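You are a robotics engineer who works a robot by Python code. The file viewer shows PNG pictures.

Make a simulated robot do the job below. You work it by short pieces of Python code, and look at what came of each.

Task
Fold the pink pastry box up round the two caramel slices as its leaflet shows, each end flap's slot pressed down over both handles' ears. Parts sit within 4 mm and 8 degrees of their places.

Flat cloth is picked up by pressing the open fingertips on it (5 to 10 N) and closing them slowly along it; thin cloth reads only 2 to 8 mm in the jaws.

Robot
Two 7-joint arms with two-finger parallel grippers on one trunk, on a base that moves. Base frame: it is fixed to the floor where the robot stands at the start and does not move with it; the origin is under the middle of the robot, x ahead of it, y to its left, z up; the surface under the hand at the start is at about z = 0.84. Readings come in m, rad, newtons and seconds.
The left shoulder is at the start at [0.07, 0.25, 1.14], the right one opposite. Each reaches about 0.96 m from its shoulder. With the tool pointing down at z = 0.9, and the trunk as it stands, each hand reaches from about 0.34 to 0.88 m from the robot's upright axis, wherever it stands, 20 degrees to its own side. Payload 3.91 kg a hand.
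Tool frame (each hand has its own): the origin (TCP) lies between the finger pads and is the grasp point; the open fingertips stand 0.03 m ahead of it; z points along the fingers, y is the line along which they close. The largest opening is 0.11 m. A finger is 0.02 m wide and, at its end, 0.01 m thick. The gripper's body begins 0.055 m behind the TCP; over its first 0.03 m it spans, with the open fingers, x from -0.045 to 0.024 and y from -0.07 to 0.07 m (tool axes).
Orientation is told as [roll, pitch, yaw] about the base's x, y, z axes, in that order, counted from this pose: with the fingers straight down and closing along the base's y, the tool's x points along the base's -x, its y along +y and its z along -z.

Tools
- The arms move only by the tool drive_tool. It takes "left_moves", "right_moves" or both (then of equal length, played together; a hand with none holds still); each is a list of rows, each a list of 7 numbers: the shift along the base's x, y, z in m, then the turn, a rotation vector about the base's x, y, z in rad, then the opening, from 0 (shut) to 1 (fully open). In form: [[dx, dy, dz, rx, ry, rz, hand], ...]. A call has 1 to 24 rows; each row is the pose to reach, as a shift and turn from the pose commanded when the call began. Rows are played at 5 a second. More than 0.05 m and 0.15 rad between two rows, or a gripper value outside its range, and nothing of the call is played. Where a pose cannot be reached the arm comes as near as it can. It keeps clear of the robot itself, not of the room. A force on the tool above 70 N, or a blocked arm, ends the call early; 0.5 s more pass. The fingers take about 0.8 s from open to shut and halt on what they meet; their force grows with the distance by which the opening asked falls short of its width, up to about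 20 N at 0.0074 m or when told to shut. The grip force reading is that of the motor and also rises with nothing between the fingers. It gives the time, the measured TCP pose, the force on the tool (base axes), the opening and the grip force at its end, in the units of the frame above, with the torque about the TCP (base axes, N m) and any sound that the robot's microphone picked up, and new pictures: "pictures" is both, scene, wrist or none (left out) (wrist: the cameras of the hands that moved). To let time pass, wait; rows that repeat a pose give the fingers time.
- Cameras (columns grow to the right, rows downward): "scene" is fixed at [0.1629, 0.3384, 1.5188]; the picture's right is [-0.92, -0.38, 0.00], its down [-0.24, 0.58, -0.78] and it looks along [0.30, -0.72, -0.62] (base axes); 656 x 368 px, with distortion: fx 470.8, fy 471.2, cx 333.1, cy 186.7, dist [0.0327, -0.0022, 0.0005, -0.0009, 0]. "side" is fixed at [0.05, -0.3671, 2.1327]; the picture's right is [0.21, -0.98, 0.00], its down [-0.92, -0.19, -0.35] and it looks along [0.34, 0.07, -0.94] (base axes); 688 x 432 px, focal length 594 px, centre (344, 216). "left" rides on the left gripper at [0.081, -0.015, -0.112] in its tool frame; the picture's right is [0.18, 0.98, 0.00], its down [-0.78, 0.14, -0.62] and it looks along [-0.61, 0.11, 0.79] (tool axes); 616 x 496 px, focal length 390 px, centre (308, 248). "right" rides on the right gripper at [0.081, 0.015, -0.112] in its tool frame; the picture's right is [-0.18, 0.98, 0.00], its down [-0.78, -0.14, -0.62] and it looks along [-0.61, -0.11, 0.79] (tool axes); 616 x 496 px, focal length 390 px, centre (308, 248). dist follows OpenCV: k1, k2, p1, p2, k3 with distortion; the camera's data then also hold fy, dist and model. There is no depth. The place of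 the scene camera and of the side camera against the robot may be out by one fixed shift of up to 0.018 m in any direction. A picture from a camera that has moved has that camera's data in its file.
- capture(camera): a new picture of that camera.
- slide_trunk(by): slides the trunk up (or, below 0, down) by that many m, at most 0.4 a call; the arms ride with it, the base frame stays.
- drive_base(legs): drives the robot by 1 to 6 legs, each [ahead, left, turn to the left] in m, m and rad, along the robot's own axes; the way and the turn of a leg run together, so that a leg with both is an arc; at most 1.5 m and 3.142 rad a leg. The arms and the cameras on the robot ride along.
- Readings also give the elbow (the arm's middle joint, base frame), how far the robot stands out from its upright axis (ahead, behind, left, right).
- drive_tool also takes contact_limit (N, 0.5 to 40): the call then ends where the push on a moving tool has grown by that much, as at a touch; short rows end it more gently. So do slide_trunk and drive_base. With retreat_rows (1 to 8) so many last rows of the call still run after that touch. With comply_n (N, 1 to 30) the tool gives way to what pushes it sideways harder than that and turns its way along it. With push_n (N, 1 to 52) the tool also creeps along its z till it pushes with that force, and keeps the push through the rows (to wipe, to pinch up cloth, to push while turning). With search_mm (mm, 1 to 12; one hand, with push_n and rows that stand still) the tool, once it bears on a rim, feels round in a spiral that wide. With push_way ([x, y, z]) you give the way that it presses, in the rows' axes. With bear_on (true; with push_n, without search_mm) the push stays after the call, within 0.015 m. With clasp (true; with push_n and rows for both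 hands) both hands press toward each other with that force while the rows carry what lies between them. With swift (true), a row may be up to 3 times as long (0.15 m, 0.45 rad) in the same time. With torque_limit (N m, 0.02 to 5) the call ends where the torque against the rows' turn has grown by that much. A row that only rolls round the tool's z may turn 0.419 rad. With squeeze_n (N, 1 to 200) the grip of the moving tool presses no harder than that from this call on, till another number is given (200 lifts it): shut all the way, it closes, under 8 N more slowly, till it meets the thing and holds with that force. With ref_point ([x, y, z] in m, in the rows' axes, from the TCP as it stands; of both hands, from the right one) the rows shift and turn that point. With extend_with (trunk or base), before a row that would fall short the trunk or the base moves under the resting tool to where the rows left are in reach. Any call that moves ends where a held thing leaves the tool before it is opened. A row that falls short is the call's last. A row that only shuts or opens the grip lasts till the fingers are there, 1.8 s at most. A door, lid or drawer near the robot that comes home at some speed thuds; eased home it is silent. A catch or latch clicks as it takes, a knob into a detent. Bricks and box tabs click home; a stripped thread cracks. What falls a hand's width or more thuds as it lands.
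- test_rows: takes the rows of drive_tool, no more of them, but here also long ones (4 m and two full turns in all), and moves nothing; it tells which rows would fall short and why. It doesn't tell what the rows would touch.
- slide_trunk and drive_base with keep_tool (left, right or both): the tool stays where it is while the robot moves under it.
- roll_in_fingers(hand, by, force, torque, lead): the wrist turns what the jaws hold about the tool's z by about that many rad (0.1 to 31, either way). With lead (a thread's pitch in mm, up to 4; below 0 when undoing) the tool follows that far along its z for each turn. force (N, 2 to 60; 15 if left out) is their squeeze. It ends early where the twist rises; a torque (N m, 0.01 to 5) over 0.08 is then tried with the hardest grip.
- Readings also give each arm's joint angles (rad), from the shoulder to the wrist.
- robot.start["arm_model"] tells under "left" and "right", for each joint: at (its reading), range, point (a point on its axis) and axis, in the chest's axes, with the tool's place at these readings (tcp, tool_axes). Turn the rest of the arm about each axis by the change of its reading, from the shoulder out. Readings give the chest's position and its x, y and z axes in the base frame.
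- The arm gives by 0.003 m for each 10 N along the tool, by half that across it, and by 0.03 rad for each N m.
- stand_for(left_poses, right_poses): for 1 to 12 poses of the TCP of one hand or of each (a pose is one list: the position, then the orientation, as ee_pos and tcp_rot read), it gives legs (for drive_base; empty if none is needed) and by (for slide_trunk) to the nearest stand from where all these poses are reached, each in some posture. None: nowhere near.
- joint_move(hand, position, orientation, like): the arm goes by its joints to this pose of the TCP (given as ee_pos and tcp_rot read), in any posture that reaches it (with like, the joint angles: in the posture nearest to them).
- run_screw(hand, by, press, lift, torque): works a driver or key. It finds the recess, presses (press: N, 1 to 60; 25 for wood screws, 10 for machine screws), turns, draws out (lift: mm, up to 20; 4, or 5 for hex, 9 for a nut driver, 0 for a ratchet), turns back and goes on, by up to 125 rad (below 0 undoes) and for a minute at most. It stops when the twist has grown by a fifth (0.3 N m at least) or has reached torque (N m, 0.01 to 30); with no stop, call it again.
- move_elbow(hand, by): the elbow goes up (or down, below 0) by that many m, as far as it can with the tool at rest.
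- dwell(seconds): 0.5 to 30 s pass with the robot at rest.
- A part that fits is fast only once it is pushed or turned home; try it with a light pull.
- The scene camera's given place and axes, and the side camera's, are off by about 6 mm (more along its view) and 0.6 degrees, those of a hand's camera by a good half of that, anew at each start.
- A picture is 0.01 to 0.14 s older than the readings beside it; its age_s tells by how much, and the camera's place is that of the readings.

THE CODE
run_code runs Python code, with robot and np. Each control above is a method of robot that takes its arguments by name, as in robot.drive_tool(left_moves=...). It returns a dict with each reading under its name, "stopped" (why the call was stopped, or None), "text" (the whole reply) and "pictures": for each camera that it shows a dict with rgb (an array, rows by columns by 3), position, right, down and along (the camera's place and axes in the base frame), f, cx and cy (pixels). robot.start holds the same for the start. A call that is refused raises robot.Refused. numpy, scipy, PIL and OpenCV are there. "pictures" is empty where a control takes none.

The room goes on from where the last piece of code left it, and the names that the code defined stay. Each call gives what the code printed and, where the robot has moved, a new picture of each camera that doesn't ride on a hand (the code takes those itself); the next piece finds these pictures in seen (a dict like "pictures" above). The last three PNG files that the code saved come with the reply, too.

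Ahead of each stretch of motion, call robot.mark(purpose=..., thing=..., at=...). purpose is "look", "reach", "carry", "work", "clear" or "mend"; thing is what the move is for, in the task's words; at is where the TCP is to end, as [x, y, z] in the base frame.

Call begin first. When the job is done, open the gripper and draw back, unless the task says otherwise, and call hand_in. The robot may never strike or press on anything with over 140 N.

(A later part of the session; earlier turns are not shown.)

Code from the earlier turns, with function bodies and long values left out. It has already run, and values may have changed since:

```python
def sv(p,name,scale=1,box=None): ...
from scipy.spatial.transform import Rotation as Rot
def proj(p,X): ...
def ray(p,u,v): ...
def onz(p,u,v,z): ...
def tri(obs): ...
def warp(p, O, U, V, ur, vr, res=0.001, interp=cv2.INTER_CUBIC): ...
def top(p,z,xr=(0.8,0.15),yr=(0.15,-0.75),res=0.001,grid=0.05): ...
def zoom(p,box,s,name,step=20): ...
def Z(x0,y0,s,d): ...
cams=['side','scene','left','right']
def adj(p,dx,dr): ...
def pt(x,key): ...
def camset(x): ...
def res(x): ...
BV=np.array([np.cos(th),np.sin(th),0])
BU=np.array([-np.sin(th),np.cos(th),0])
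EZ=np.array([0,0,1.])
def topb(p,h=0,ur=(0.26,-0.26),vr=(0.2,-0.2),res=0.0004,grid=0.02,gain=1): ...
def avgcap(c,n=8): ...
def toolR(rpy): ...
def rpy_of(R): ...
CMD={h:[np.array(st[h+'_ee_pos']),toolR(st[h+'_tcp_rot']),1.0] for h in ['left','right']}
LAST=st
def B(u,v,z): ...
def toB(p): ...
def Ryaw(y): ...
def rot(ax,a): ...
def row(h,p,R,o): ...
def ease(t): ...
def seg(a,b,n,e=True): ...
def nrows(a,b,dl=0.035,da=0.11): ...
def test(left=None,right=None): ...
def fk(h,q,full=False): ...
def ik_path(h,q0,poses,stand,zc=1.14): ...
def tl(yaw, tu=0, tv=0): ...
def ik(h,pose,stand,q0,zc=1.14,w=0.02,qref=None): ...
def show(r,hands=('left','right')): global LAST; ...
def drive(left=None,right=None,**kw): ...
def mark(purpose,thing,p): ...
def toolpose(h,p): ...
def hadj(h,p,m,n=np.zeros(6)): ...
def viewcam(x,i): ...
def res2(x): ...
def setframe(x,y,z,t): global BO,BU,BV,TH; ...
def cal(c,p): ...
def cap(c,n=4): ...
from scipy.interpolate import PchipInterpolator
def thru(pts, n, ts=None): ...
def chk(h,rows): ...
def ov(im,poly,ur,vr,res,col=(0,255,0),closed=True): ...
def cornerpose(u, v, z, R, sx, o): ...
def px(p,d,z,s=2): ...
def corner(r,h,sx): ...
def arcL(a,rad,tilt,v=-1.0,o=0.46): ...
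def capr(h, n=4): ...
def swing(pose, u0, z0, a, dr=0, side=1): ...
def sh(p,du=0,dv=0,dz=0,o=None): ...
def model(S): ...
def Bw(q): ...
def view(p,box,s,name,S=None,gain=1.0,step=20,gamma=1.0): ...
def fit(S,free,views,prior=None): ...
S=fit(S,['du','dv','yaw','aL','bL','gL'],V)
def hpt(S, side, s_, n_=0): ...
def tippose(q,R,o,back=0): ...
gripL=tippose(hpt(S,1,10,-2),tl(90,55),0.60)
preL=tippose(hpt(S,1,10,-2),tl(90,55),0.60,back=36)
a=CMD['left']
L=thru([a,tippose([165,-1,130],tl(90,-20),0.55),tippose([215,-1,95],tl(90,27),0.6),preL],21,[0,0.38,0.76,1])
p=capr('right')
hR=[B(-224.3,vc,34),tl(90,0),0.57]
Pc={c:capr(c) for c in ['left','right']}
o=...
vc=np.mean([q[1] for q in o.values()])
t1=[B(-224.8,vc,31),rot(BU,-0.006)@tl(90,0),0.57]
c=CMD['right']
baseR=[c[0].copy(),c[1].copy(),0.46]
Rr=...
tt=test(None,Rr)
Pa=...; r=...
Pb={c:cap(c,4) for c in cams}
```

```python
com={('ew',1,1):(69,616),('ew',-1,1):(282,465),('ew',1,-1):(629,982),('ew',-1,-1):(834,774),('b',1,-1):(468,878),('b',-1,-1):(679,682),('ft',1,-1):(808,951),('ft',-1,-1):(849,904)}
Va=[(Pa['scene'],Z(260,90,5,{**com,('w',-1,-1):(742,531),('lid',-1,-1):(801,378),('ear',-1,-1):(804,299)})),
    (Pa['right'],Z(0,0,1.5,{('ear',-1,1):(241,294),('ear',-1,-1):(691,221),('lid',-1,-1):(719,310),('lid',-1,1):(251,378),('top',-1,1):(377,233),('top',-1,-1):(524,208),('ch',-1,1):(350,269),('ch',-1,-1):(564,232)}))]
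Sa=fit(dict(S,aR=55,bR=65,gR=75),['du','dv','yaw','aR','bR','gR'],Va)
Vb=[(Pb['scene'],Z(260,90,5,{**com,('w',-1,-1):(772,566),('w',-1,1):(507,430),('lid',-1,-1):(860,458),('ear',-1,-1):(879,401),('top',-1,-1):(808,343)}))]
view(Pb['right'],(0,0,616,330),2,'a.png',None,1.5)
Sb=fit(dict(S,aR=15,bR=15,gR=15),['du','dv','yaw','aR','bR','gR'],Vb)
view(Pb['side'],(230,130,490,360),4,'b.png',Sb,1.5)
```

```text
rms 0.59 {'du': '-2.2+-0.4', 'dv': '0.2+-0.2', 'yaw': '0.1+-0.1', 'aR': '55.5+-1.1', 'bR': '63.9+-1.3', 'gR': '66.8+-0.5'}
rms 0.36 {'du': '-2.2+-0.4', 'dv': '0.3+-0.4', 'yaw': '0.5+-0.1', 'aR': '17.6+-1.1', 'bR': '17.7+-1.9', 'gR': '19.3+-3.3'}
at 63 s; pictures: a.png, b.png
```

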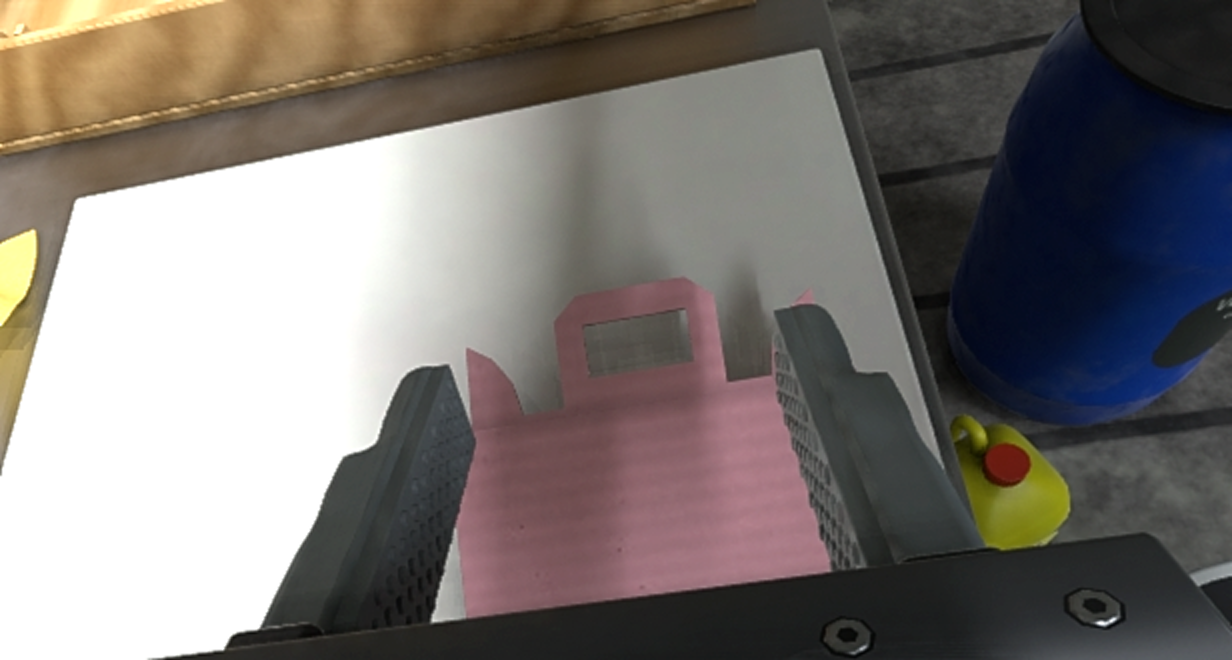

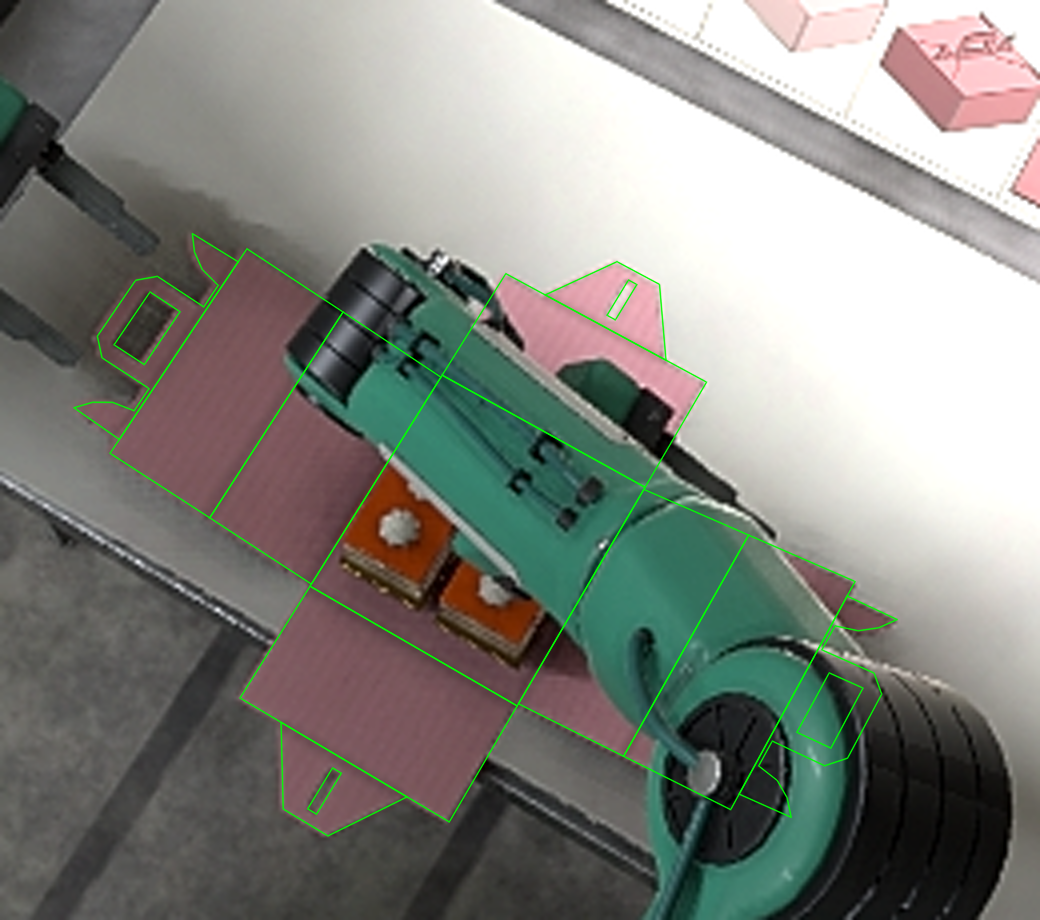

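```python
Vb.append((Pb['right'],Z(0,0,2,{('ear',-1,1):(466,347),('ear',-1,-1):(812,289),('top',-1,1):(573,296),('top',-1,-1):(684,278),('ch',-1,1):(554,322),('ch',-1,-1):(713,294),('hroot',-1,1):(563,409),('hroot',-1,-1):(726,381)})))
S=fit(Sb,['du','dv','yaw','aR','bR','gR'],Vb)
preR=tippose(hpt(S,-1,10,-2),tl(90,-52),0.60,back=36)
a=CMD['right']
Rr=thru([a,tippose([-172,0,128],tl(90,16),0.59),tippose([-217,0,95],tl(90,-26),0.6),preR],20,[0,0.38,0.76,1])
tt=test(None,Rr);print(chk('right',Rr),tt)
assert 'every row' in tt
mark('reach','right handle of the box',tippose(hpt(S,-1,10,-2),tl(90,-52),0.60)[0])
r=drive(right=Rr)
Pc={c:capr(c) for c in ['left','right']}
view(Pc['left'],(0,0,616,330),2,'a.png',S,1.5);view(Pc['right'],(0,0,616,330),2,'b.png',S,1.5)
```

```text
rms 0.51 {'du': '-2.3+-0.2', 'dv': '0.5+-0.3', 'yaw': '0.5+-0.1', 'aR': '17.4+-1.1', 'bR': '19.5+-1.4', 'gR': '14.9+-1.2'}
[0.011 0.106] every row is in reach
t 68.3 stopped: None
right B [-257.9    1.4   81. ] z [ 0.785  0.001 -0.62 ] y [-0.    -1.    -0.002] F [-0.19 -0.25 -0.3 ] T [0.022 0.003 0.03 ] w 0.0655 g 0.0 q [ 1.54  1.11 -1.78  1.73  2.42 -0.95 -1.36]
  > right joints allow a turn about the tool's z of: [4.538, -1.745]
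   right err [-1.3 -0.7 -2.2] [-0.002 -0.006  0.   ]
at 68 s; pictures: scene, side, a.png, b.png
```

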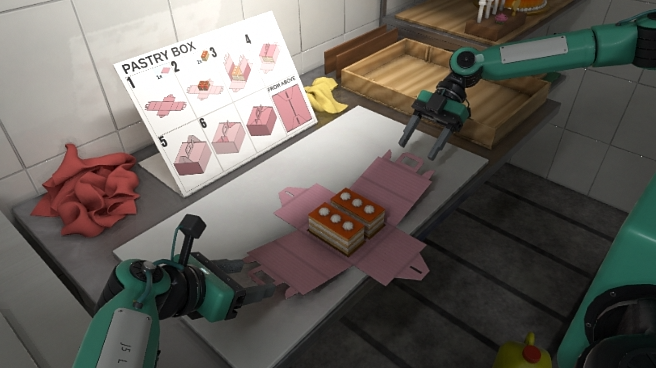

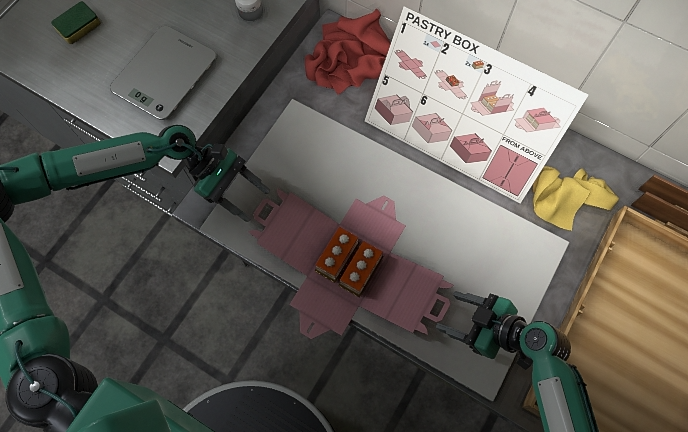

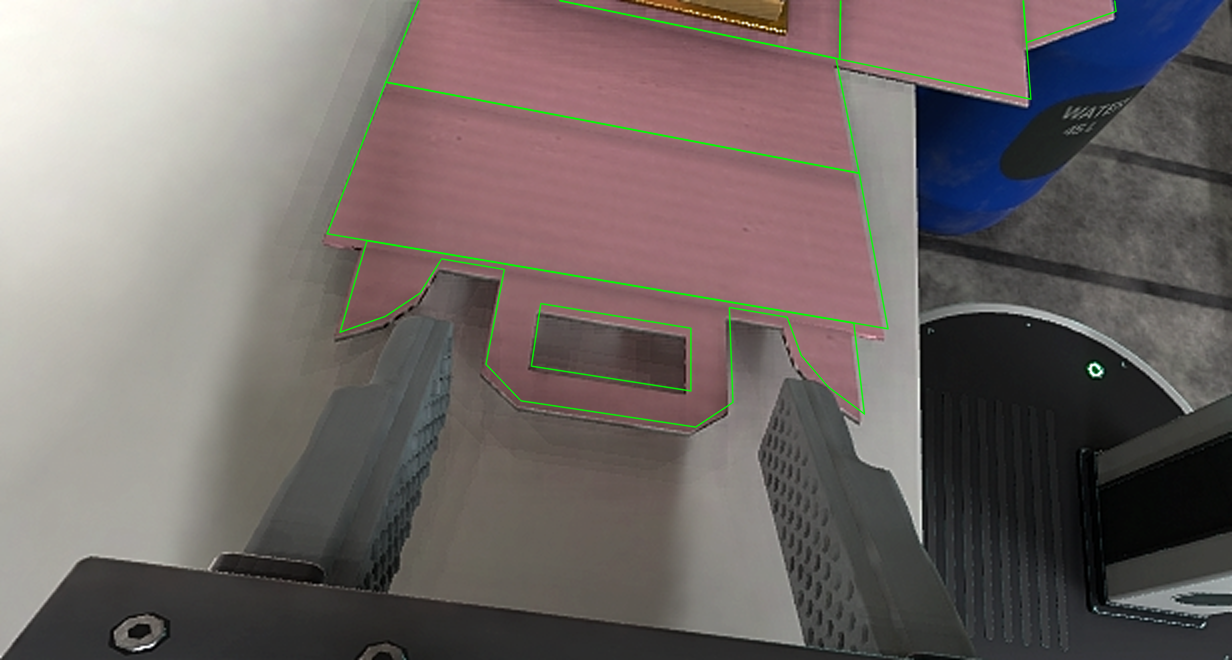

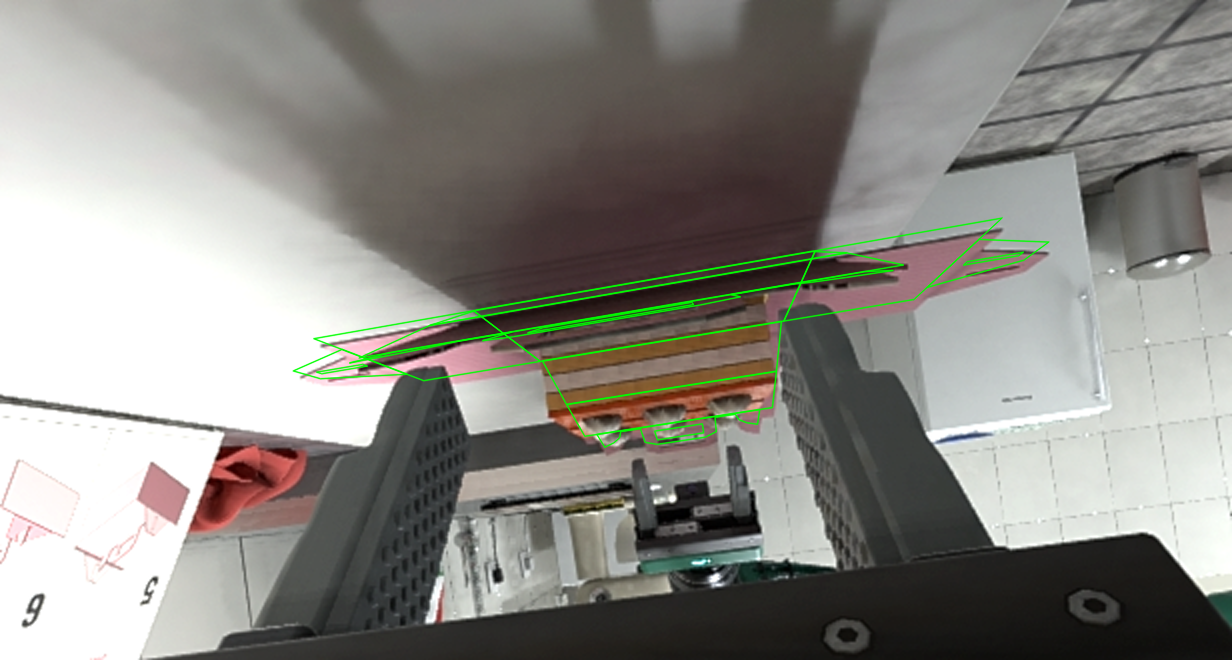

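```python
gripL=sh(tippose(hpt(S,1,10,-2),tl(90,55),0.60),1.5,1.0,-0.8)
gripR=sh(tippose(hpt(S,-1,10,-2),tl(90,-52),0.60),1.0,0.5,2.5)
mark('reach','handles of the box',gripL[0])
r=drive(left=seg(CMD['left'],gripL,5),right=seg(CMD['right'],gripR,5))
r=drive(left=[sh(gripL,o=0.44)],right=[sh(gripR,o=0.44)],squeeze_n=8)
Pd={c:cap(c) for c in cams};RD=r
view(Pd['left'],(0,0,616,330),2,'a.png',S,1.5);view(Pd['right'],(0,0,616,330),2,'b.png',S,1.8);view(Pd['scene'],(200,110,480,330),4,'c.png',S,1.5)
```

```text
t 70.3 stopped: None
left B [228.9   0.3  53.6] z [-0.821  0.005 -0.571] y [-0.005 -1.    -0.002] F [-0.89 -0.44 -0.4 ] T [-0.032  0.     0.02 ] w 0.0659 g 0.1 q [ 1.47  1.08 -1.76  1.74 -0.68  0.86 -1.4 ]
right B [-229.5    3.3   62.1] z [ 0.788 -0.003 -0.616] y [-0.001 -1.     0.004] F [ 0.44 -0.57  0.  ] T [ 0.025 -0.019  0.   ] w 0.0655 g 0.1 q [ 1.55  1.06 -1.82  1.74  2.44 -0.88 -1.35]
  > left joints allow a turn about the tool's z of: [1.745, -4.887]
  > right joints allow a turn about the tool's z of: [4.538, -1.745]
   left err [ 1.2  0.3 -0.2] [-0.002 -0.003  0.005]
   right err [-2.3  0.8 -1.5] [ 0.004 -0.001  0.001]
t 71.5 stopped: None
left B [228.8   0.7  53.9] z [-0.821  0.004 -0.571] y [-0.006 -1.     0.002] F [-0.44  0.89 -0.4 ] T [-0.028  0.01   0.03 ] w 0.0554 g 8.1 q [ 1.47  1.08 -1.76  1.74 -0.68  0.86 -1.39]
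right B [-229.5    3.8   62.4] z [ 0.791 -0.002 -0.611] y [-0.002 -1.     0.001] F [-1.05 -0.28  0.9 ] T [-0.022 -0.003  0.05 ] w 0.0557 g 8.5 q [ 1.55  1.06 -1.82  1.74  2.44 -0.88 -1.36]
  > left_mean force: [0.29, -0.06, 0.13]
  > right_mean force: [-0.15, -0.16, 0.12]
  > left joints allow a turn about the tool's z of: [1.745, -4.887]
  > right joints allow a turn about the tool's z of: [4.538, -1.745]
   left err [1.1 0.7 0.1] [ 0.002 -0.003  0.006]
   right err [-2.3  1.2 -1.2] [0.001 0.005 0.002]
at 72 s; pictures: scene, side, a.png, b.png, c.png
```

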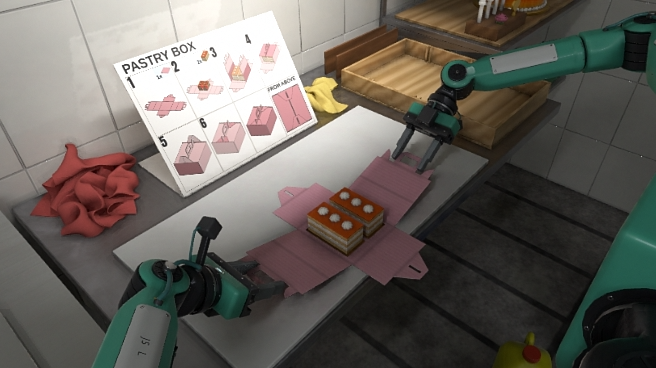

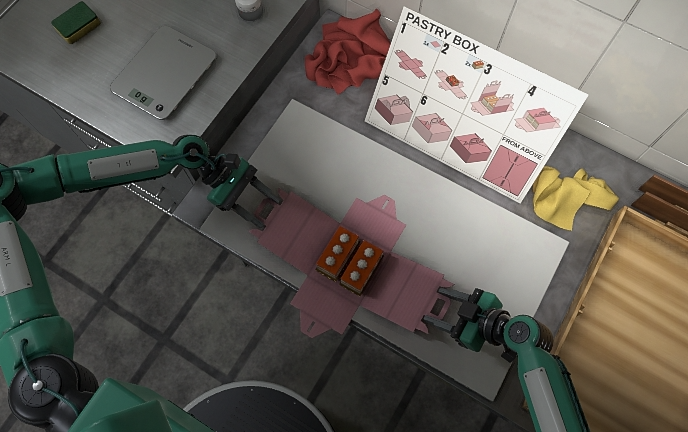

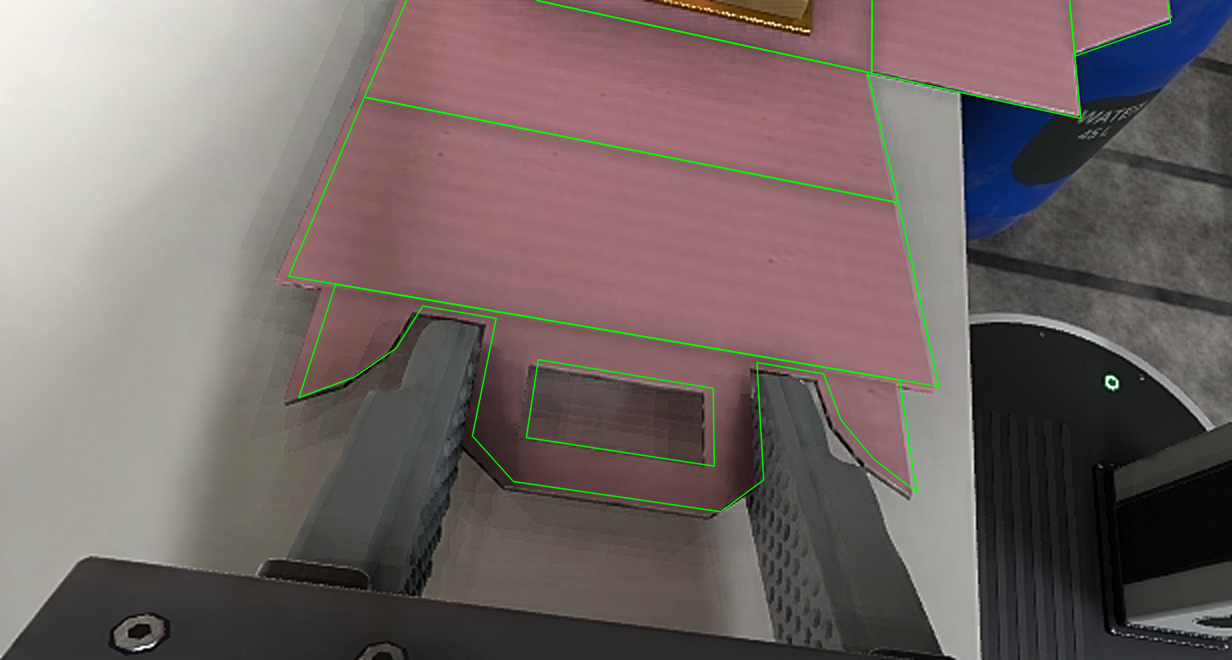

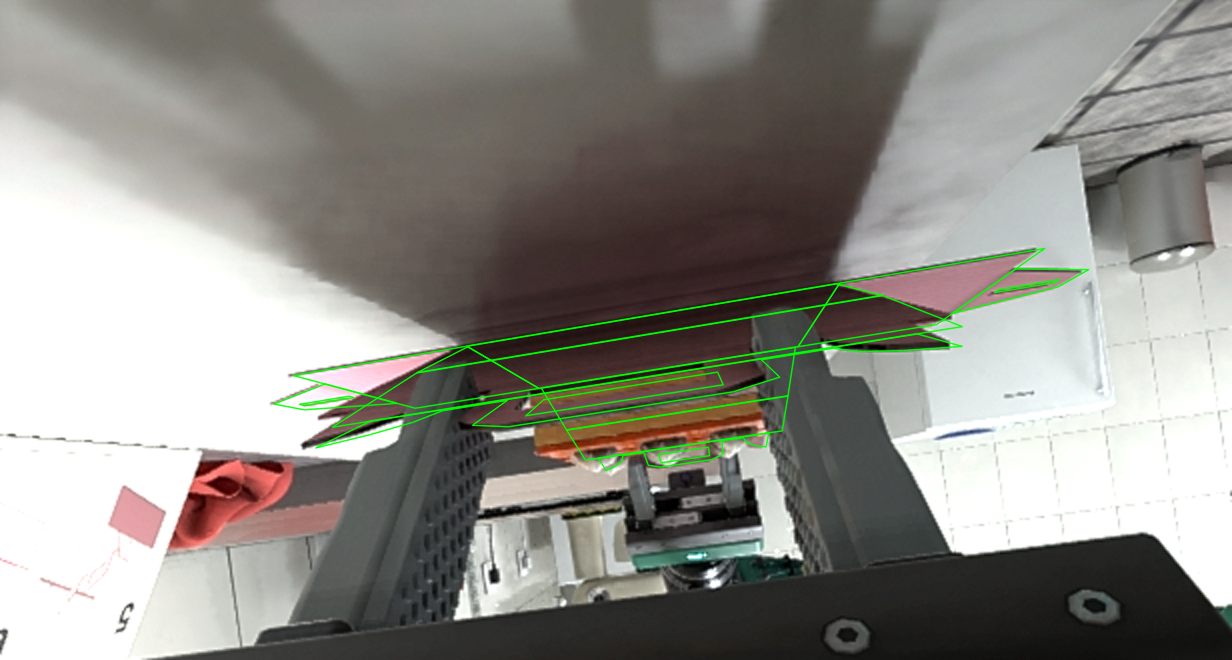

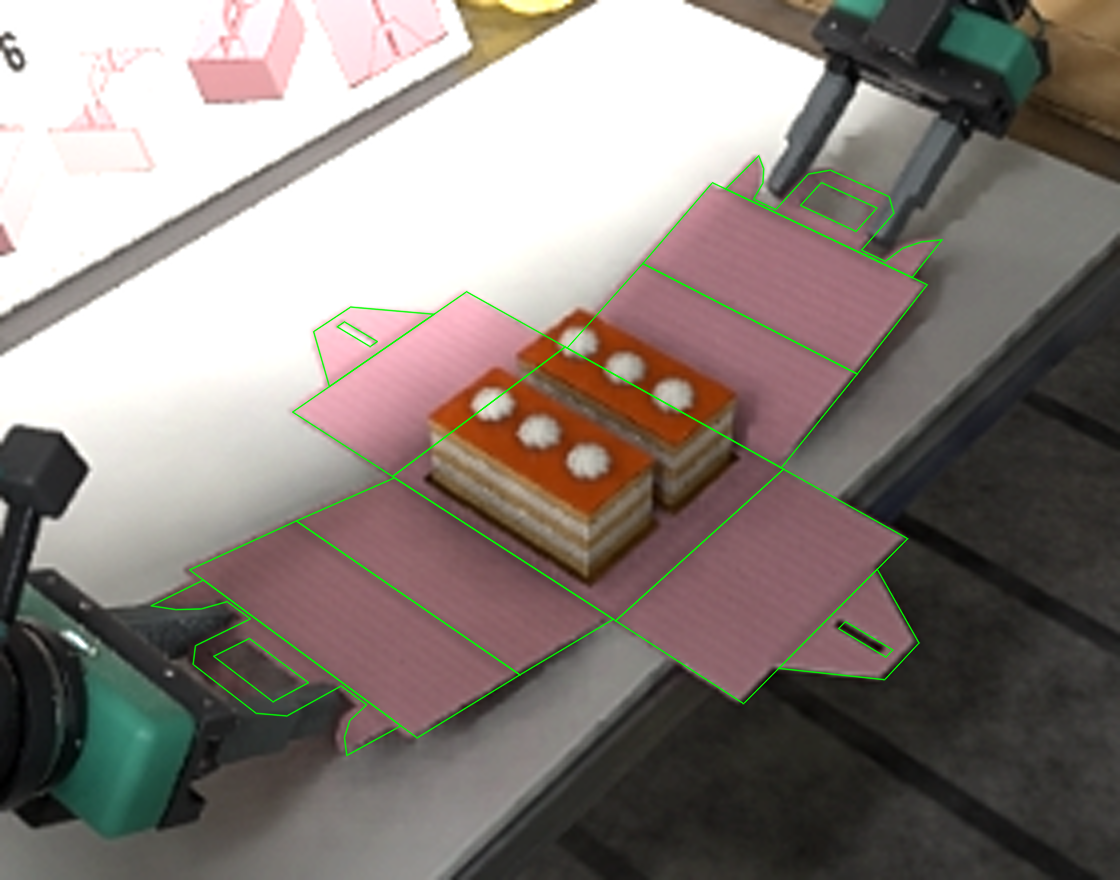

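```python
V=[(Pd['left'],Z(0,0,2,{('lid',1,1):(276,280),('lid',1,-1):(934,390),('ear',1,1):(285,402),('ear',1,-1):(910,494),('top',1,1):(504,486),('top',1,-1):(711,514),('b',1,-1):(870,73),('ew',1,-1):(1078,117)})),
   (Pd['right'],Z(0,0,2,{('ear',-1,1):(301,445),('ear',-1,-1):(951,346),('lid',-1,1):(317,414),('lid',-1,-1):(953,316),('ew',-1,-1):(1038,248),('ew',-1,1):(288,376)})),
   (Pd['scene'],Z(200,110,4,{('ew',1,1):(290,410),('ew',-1,1):(465,290),('ew',1,-1):(742,703),('ew',-1,-1):(907,537),('lid',-1,1):(709,183),('lid',-1,-1):(925,282),('ear',-1,1):(755,155),('ear',-1,-1):(939,238),('lid',1,1):(186,569),('lid',1,-1):(416,737),('b',1,-1):(613,620),('b',-1,-1):(781,466)}))]
S=fit(S,['du','dv','yaw','aL','bL','gL','aR','bR','gR'],V)
def meas(h,r=None):
    r=r or LAST;return [np.array(r[h+'_ee_pos']),toolR(r[h+'_tcp_rot'])]
def hframe(S,side):
    n='L' if side>0 else 'R';H2=hpt(S,side,0)
    return Bw(H2),rot(EZ,np.radians(S['yaw']))@rot(BV,side*np.radians(S['g'+n]))
GR={}
def setgrip(h,S,pose):
    o,Q=hframe(S,1 if h=='left' else -1);GR[h]=(Q.T@(pose[0]-o),Q.T@pose[1])
def holdpose(h,S,abg,err=(0,0,0),o=0.44):
    n='L' if h=='left' else 'R';T=dict(S);T['a'+n],T['b'+n],T['g'+n]=abg
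    oo,Q=hframe(T,1 if h=='left' else -1)
    return sh([oo+Q@GR[h][0],Q@GR[h][1],o],*(-np.array(err,float)))
ERR={}
for h in ['left','right']:
    a=toolpose(h,avgcap(h,1));m=meas(h,RD)
    pos=(a[0]+m[0])/2;ERR[h]=toB(pos)-toB(CMD[h][0]);print(h,ERR[h]);setgrip(h,S,[pos,CMD[h][1]])
def foldrows(h,S,keys,ts,n,e0,e1):
    f=PchipInterpolator(ts,np.array(keys,float));out=[]
    for t in np.linspace(0,1,n+1)[1:]: out.append(holdpose(h,S,f(t),np.array(e0)*(1-t)+np.array(e1)*t))
    return out
kL=[(S['aL'],S['bL'],S['gL']),(22,26,25),(33,52,37),(36,80,40)];kR=[(S['aR'],S['bR'],S['gR']),(23,27,26),(33,52,37),(36,80,40)]
L=foldrows('left',S,kL,[0,0.25,0.65,1],11,ERR['left'],(0,0,0));Rr=foldrows('right',S,kR,[0,0.25,0.65,1],11,ERR['right'],(0,0,0))
print(chk('left',L),chk('right',Rr),test(L,Rr));print(toB(L[-1][0]),toB(Rr[-1][0]),toB(holdpose('left',S,kL[0],ERR['left'])[0])-toB(CMD['left'][0]))
mark('work','walls and lids of the box',L[-1][0])
r=drive(left=L,right=Rr)
Pe={c:cap(c) for c in cams}
S2=dict(S,aL=36,bL=80,gL=40,aR=36,bR=80,gR=40)
view(Pe['left'],(0,0,616,330),2,'a.png',S2,1.5);view(Pe['right'],(0,0,616,330),2,'b.png',S2,1.8);view(Pe['scene'],(200,110,480,330),4,'c.png',S2,1.5)
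```

```text
rms 0.88 {'du': '-1.8+-0.1', 'dv': '2.5+-0.1', 'yaw': '0.5+-0.0', 'aL': '15.9+-116.1', 'bL': '15.9+-119.6', 'gL': '15.7+-0.4', 'aR': '17.1+-116.1', 'bR': '17.1+-119.6', 'gR': '19.3+-0.4'}
left [1.7009 0.6519 0.3483]
right [-2.6999  1.6797 -1.4497]
[0.012 0.062] [0.011 0.051] every row is in reach
[156.9526   1.302  135.5214] [-158.5107    3.5698  137.8883] [0. 0. 0.]
t 74.2 stopped: None
left B [157.6   2.6 138.8] z [-0.512  0.001 -0.859] y [-0.007 -1.     0.003] F [ 2.4  -1.34  3.1 ] T [-0.107  0.026  0.08 ] w 0.0554 g 8.2 q [ 1.87  0.85 -1.92  1.85 -1.05  0.98 -0.76]
right B [-162.3    4.3  137.5] z [ 0.524  0.001 -0.852] y [-0.003 -1.    -0.003] F [-3.92 -0.36  3.7 ] T [ 0.078 -0.111  0.09 ] w 0.0554 g 7.7 q [ 1.88  0.86 -1.95  1.83  2.13 -0.97 -0.81]
  > left joints allow a turn about the tool's z of: [2.269, -4.189]
  > right joints allow a turn about the tool's z of: [4.189, -2.269]
   left err [0.7 1.3 3.3] [-0.    -0.002  0.006]
   right err [-3.7  0.8 -0.4] [-0.     0.005  0.003]
at 74 s; pictures: scene, side, a.png, b.png, c.png
```

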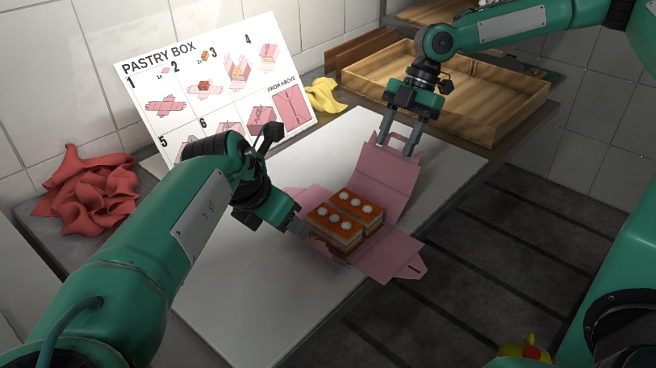

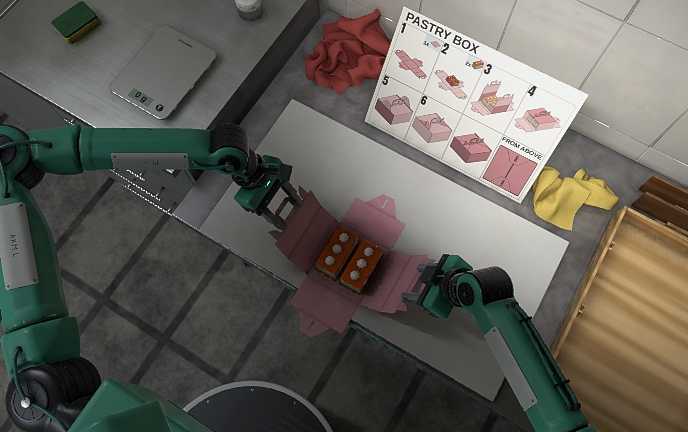

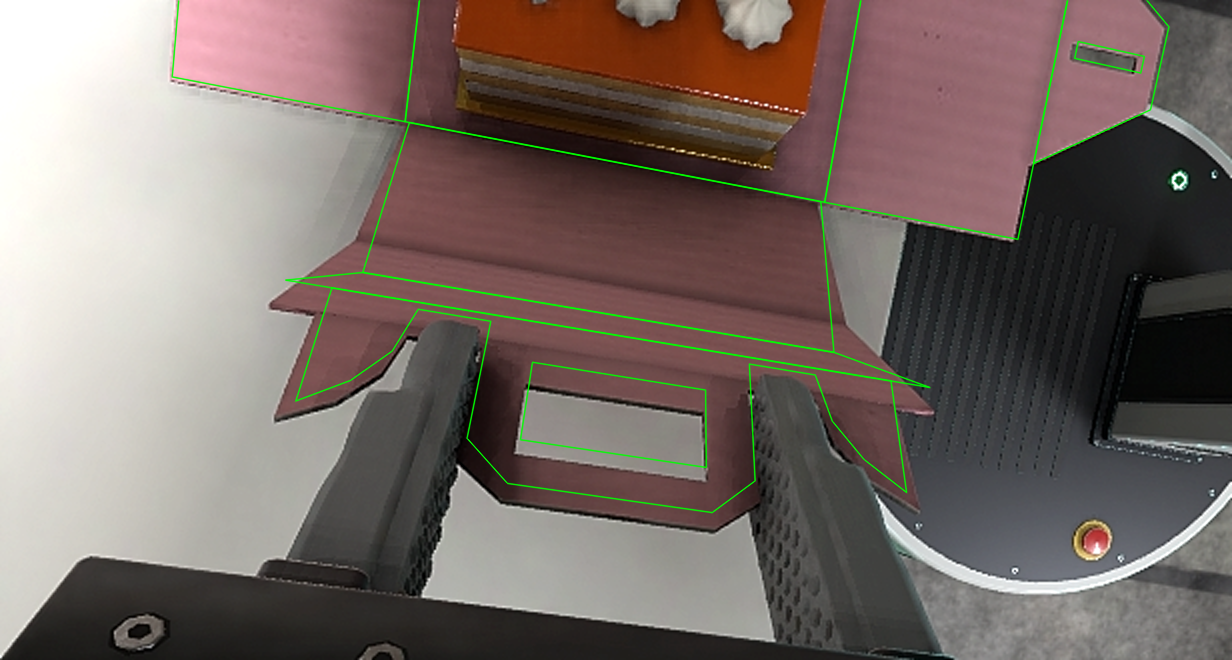

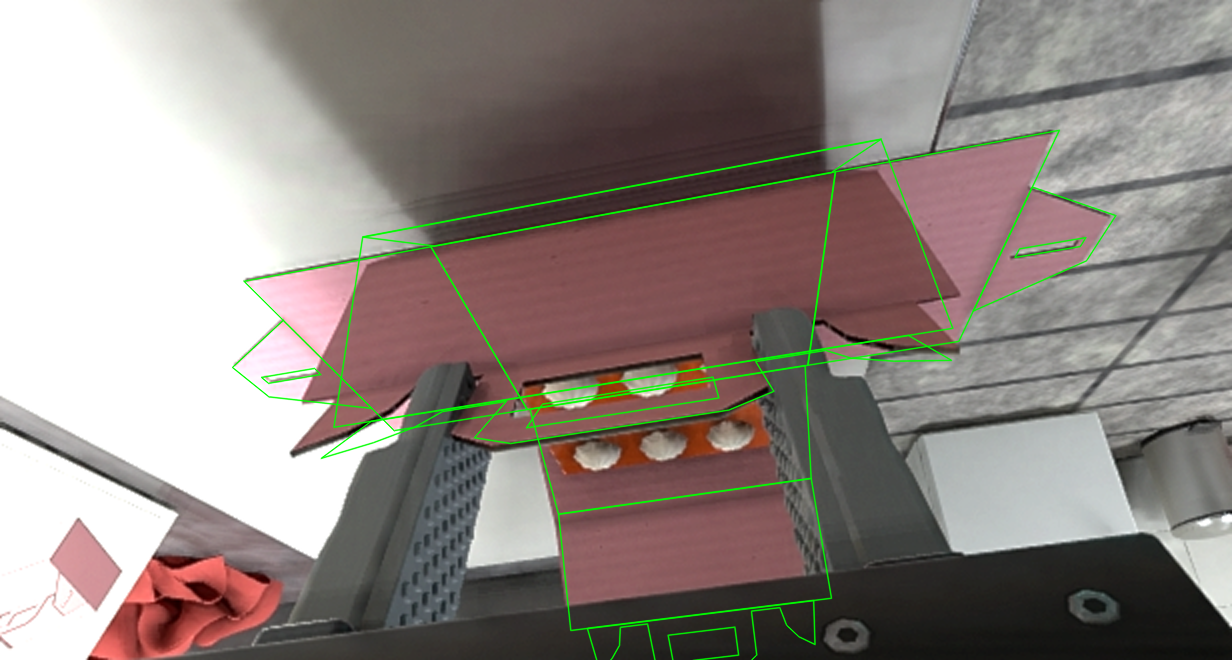

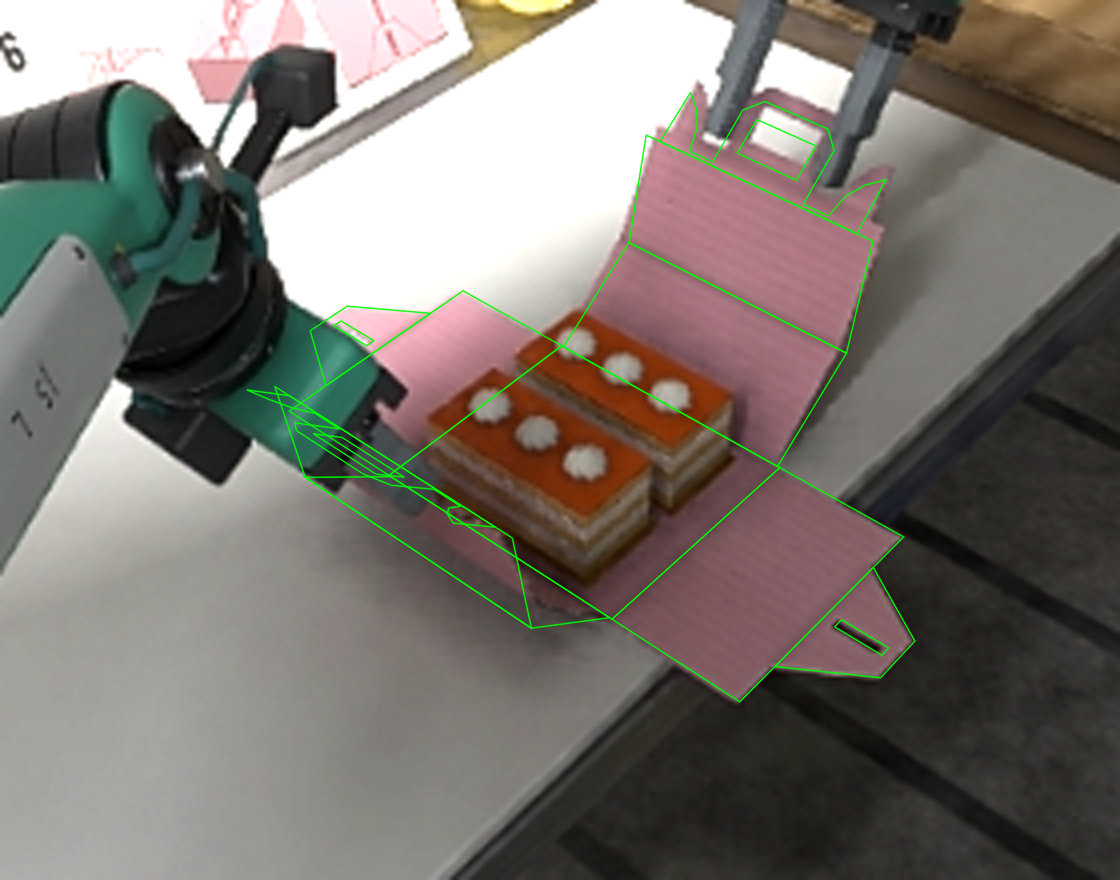

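```python
rr=robot.capture(camera='left');print(rr['text'])
V=[(Pe['left'],Z(0,0,2,{('lid',1,1):(268,305),('lid',1,-1):(935,411),('ear',1,1):(275,419),('ear',1,-1):(921,511),('top',1,1):(498,501),('top',1,-1):(714,529),('b',1,-1):(823,202),('ew',1,-1):(1016,239),('ew',1,1):(169,78),('w',1,1):(357,238),('w',1,-1):(845,324),('b',1,1):(406,122)})),
   (Pe['right'],Z(0,0,2,{('ear',-1,1):(291,453),('ear',-1,-1):(960,350),('lid',-1,1):(302,401),('lid',-1,-1):(959,293),('ew',-1,-1):(1056,130),('ew',-1,1):(243,281),('w',-1,1):(367,264),('w',-1,-1):(876,170)})),
   (Pe['scene'],Z(200,110,4,{('ew',-1,1):(463,291),('ew',1,-1):(740,702),('ew',-1,-1):(904,537),('lid',-1,1):(657,126),('lid',-1,-1):(884,230),('ear',-1,1):(698,80),('ear',-1,-1):(894,165),('b',-1,-1):(779,466)}))]
S2=fit(S2,['du','dv','yaw','aL','bL','gL','aR','bR','gR'],V)
view(Pe['left'],(0,0,616,330),2,'a.png',S2,1.5);view(Pe['right'],(0,0,616,330),2,'b.png',S2,1.8)
for h in ['left','right']:
    old=GR[h];setgrip(h,S2,[meas(h)[0],CMD[h][1]]);M=np.c_[BU,BV,EZ]
    print(h,(old[0]@M*1000).round(1),(GR[h][0]@M*1000).round(1),np.degrees(Rot.from_matrix(GR[h][1]@old[1].T).as_rotvec()@M).round(1))
```

```text
taken
rms 0.66 {'du': '-1.4+-0.1', 'dv': '3.5+-0.1', 'yaw': '0.6+-0.0', 'aL': '46.4+-0.2', 'bL': '68.0+-0.2', 'gL': '47.0+-0.4', 'aR': '41.6+-0.1', 'bR': '64.1+-0.2', 'gR': '49.0+-0.4'}
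left [40.8  0.3  7.1] [36.5  0.8  4.2] [-0.1 -7.  -0.1]
right [-40.7  -0.4  10.2] [-36.   -0.9  10.4] [ 0.1  9.  -0.1]
at 74 s; pictures: a.png, b.png
```

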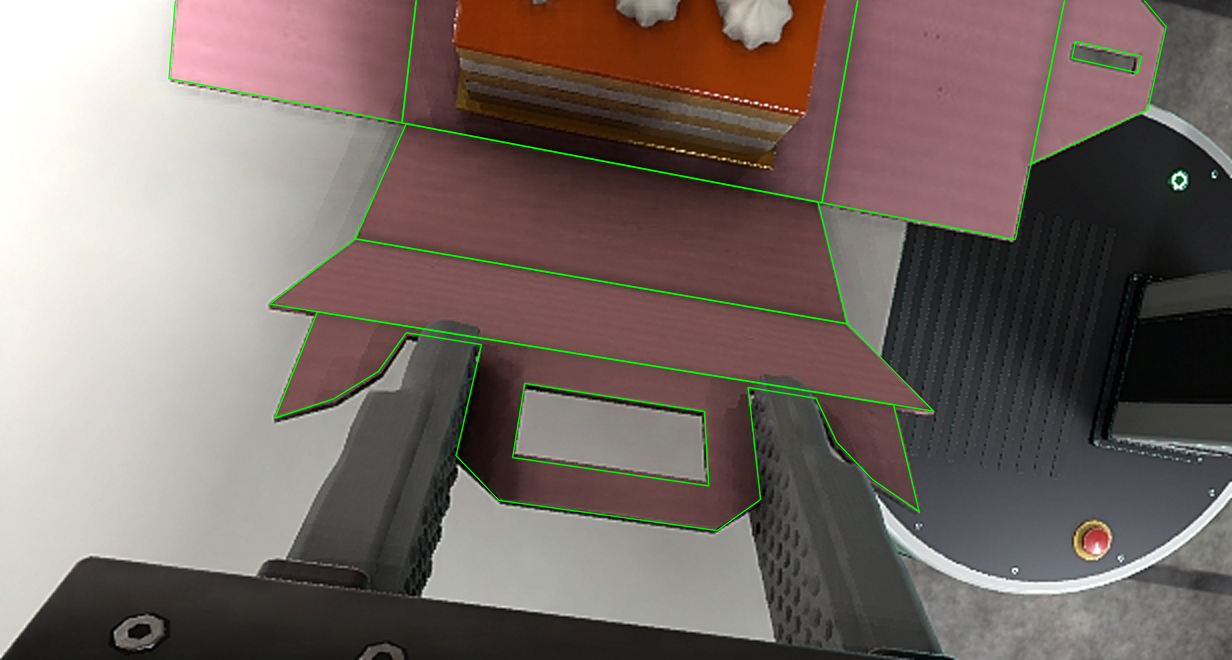

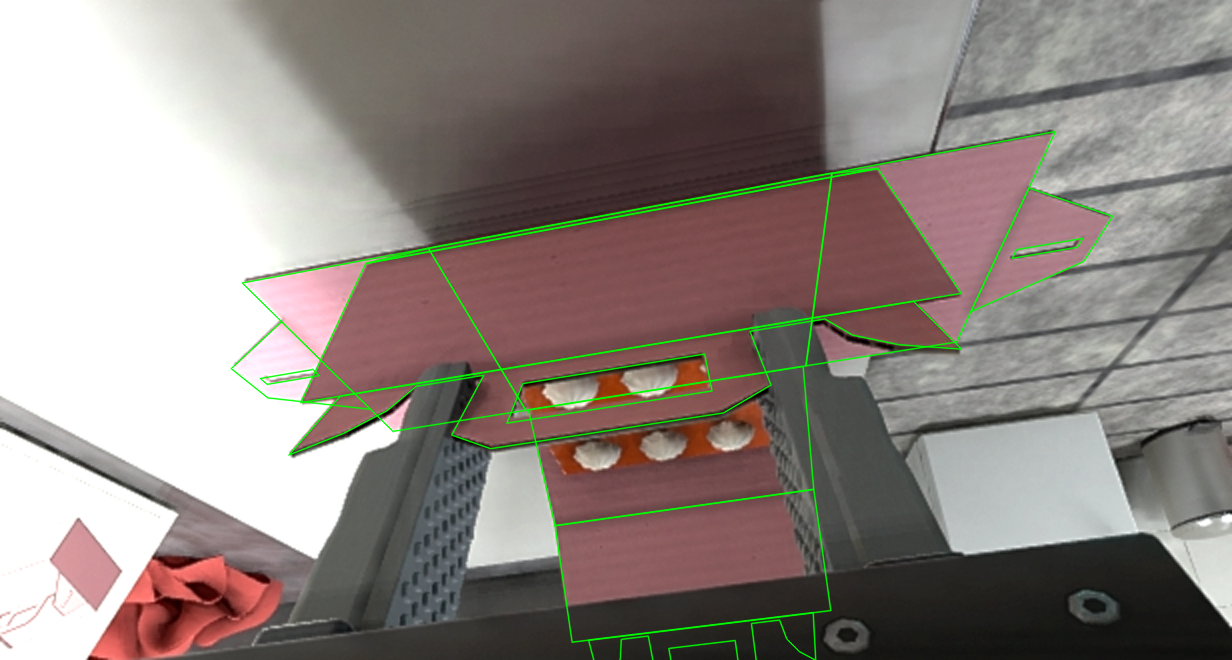

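```python
S=S2
for h in ['left','right']:
    ERR[h]=toB(meas(h)[0])-toB(CMD[h][0])
r=drive(left=[sh(CMD['left'],o=0.0)],right=[sh(CMD['right'],o=0.0)],squeeze_n=18)
def foldrows(h,S,keys,ts,n,e0,e1,o=0.0):
    f=PchipInterpolator(ts,np.array(keys,float));out=[]
    for t in np.linspace(0,1,n+1)[1:]: out.append(holdpose(h,S,f(t),np.array(e0)*(1-t)+np.array(e1)*t,o))
    return out
kL=[(S['aL'],S['bL'],S['gL']),(46,82,55),(46,105,60),(46,130,60)];kR=[(S['aR'],S['bR'],S['gR']),(44,80,56),(45,105,60),(46,130,60)]
L=foldrows('left',S,kL,[0,0.35,0.7,1],9,ERR['left'],(0.3,1,1.5));Rr=foldrows('right',S,kR,[0,0.35,0.7,1],9,ERR['right'],(-2,1,-0.5))
print(chk('left',L),chk('right',Rr),test(L,Rr))
if not r['stopped'] and r['left_grip_width']>0.05 and r['right_grip_width']>0.05:
    mark('work','lids of the box',L[-1][0])
    r=drive(left=L,right=Rr)
Pe={c:cap(c) for c in cams}
S2=dict(S,aL=46,bL=130,gL=60,aR=46,bR=130,gR=60)
view(Pe['left'],(0,0,616,330),2,'a.png',S2,1.5);view(Pe['right'],(0,0,616,330),2,'b.png',S2,1.8);view(Pe['scene'],(200,110,480,330),4,'c.png',S2,1.5)
```

```text
t 74.9 stopped: None
left B [157.6   2.7 138.4] z [-0.512  0.001 -0.859] y [-0.007 -1.     0.003] F [ 2.21 -1.28  2.6 ] T [ 0.032  0.063 -0.01 ] w 0.0557 g 16.2 q [ 1.87  0.85 -1.92  1.85 -1.05  0.98 -0.75]
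right B [-161.8    4.4  137.4] z [ 0.52   0.001 -0.854] y [-0.003 -1.    -0.003] F [-2.88 -1.03  3.1 ] T [ 0.028 -0.073  0.08 ] w 0.0554 g 16.2 q [ 1.88  0.86 -1.95  1.83  2.12 -0.97 -0.81]
  > left_mean force: [0.11, 2.76, 3.04]
  > right_mean force: [-2.12, -2.32, 3.15]
  > left joints allow a turn about the tool's z of: [2.269, -4.189]
  > right joints allow a turn about the tool's z of: [4.189, -2.269]
   left err [0.6 1.4 2.9] [-0.    -0.001  0.006]
   right err [-3.3  0.8 -0.5] [0.001 0.001 0.002]
[0.011 0.051] [0.011 0.045] every row is in reach
t 77.1 stopped: None
left B [ 83.    0.9 129.2] z [-0.308  0.002 -0.951] y [-0.01  -1.     0.001] F [0.89 1.07 1.9 ] T [-0.079  0.016  0.06 ] w 0.0555 g 15.8 q [ 1.94  0.59 -1.99  1.81 -1.16  1.02 -0.5 ]
right B [-80.8   2.9 130.9] z [ 0.345  0.004 -0.939] y [-0.002 -1.    -0.005] F [-0.66  0.23  0.4 ] T [ 0.117 -0.029  0.   ] w 0.0554 g 16.4 q [ 1.94  0.6  -1.99  1.81  2.   -0.99 -0.54]
  > left joints allow a turn about the tool's z of: [2.443, -3.84]
  > right joints allow a turn about the tool's z of: [4.014, -2.443]
   left err [-1.  -1.4 -1.4] [-0.005 -0.004  0.008]
   right err [-1.3  0.5 -4.5] [ 0.001 -0.002  0.001]
at 77 s; pictures: scene, side, a.png, b.png, c.png
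```

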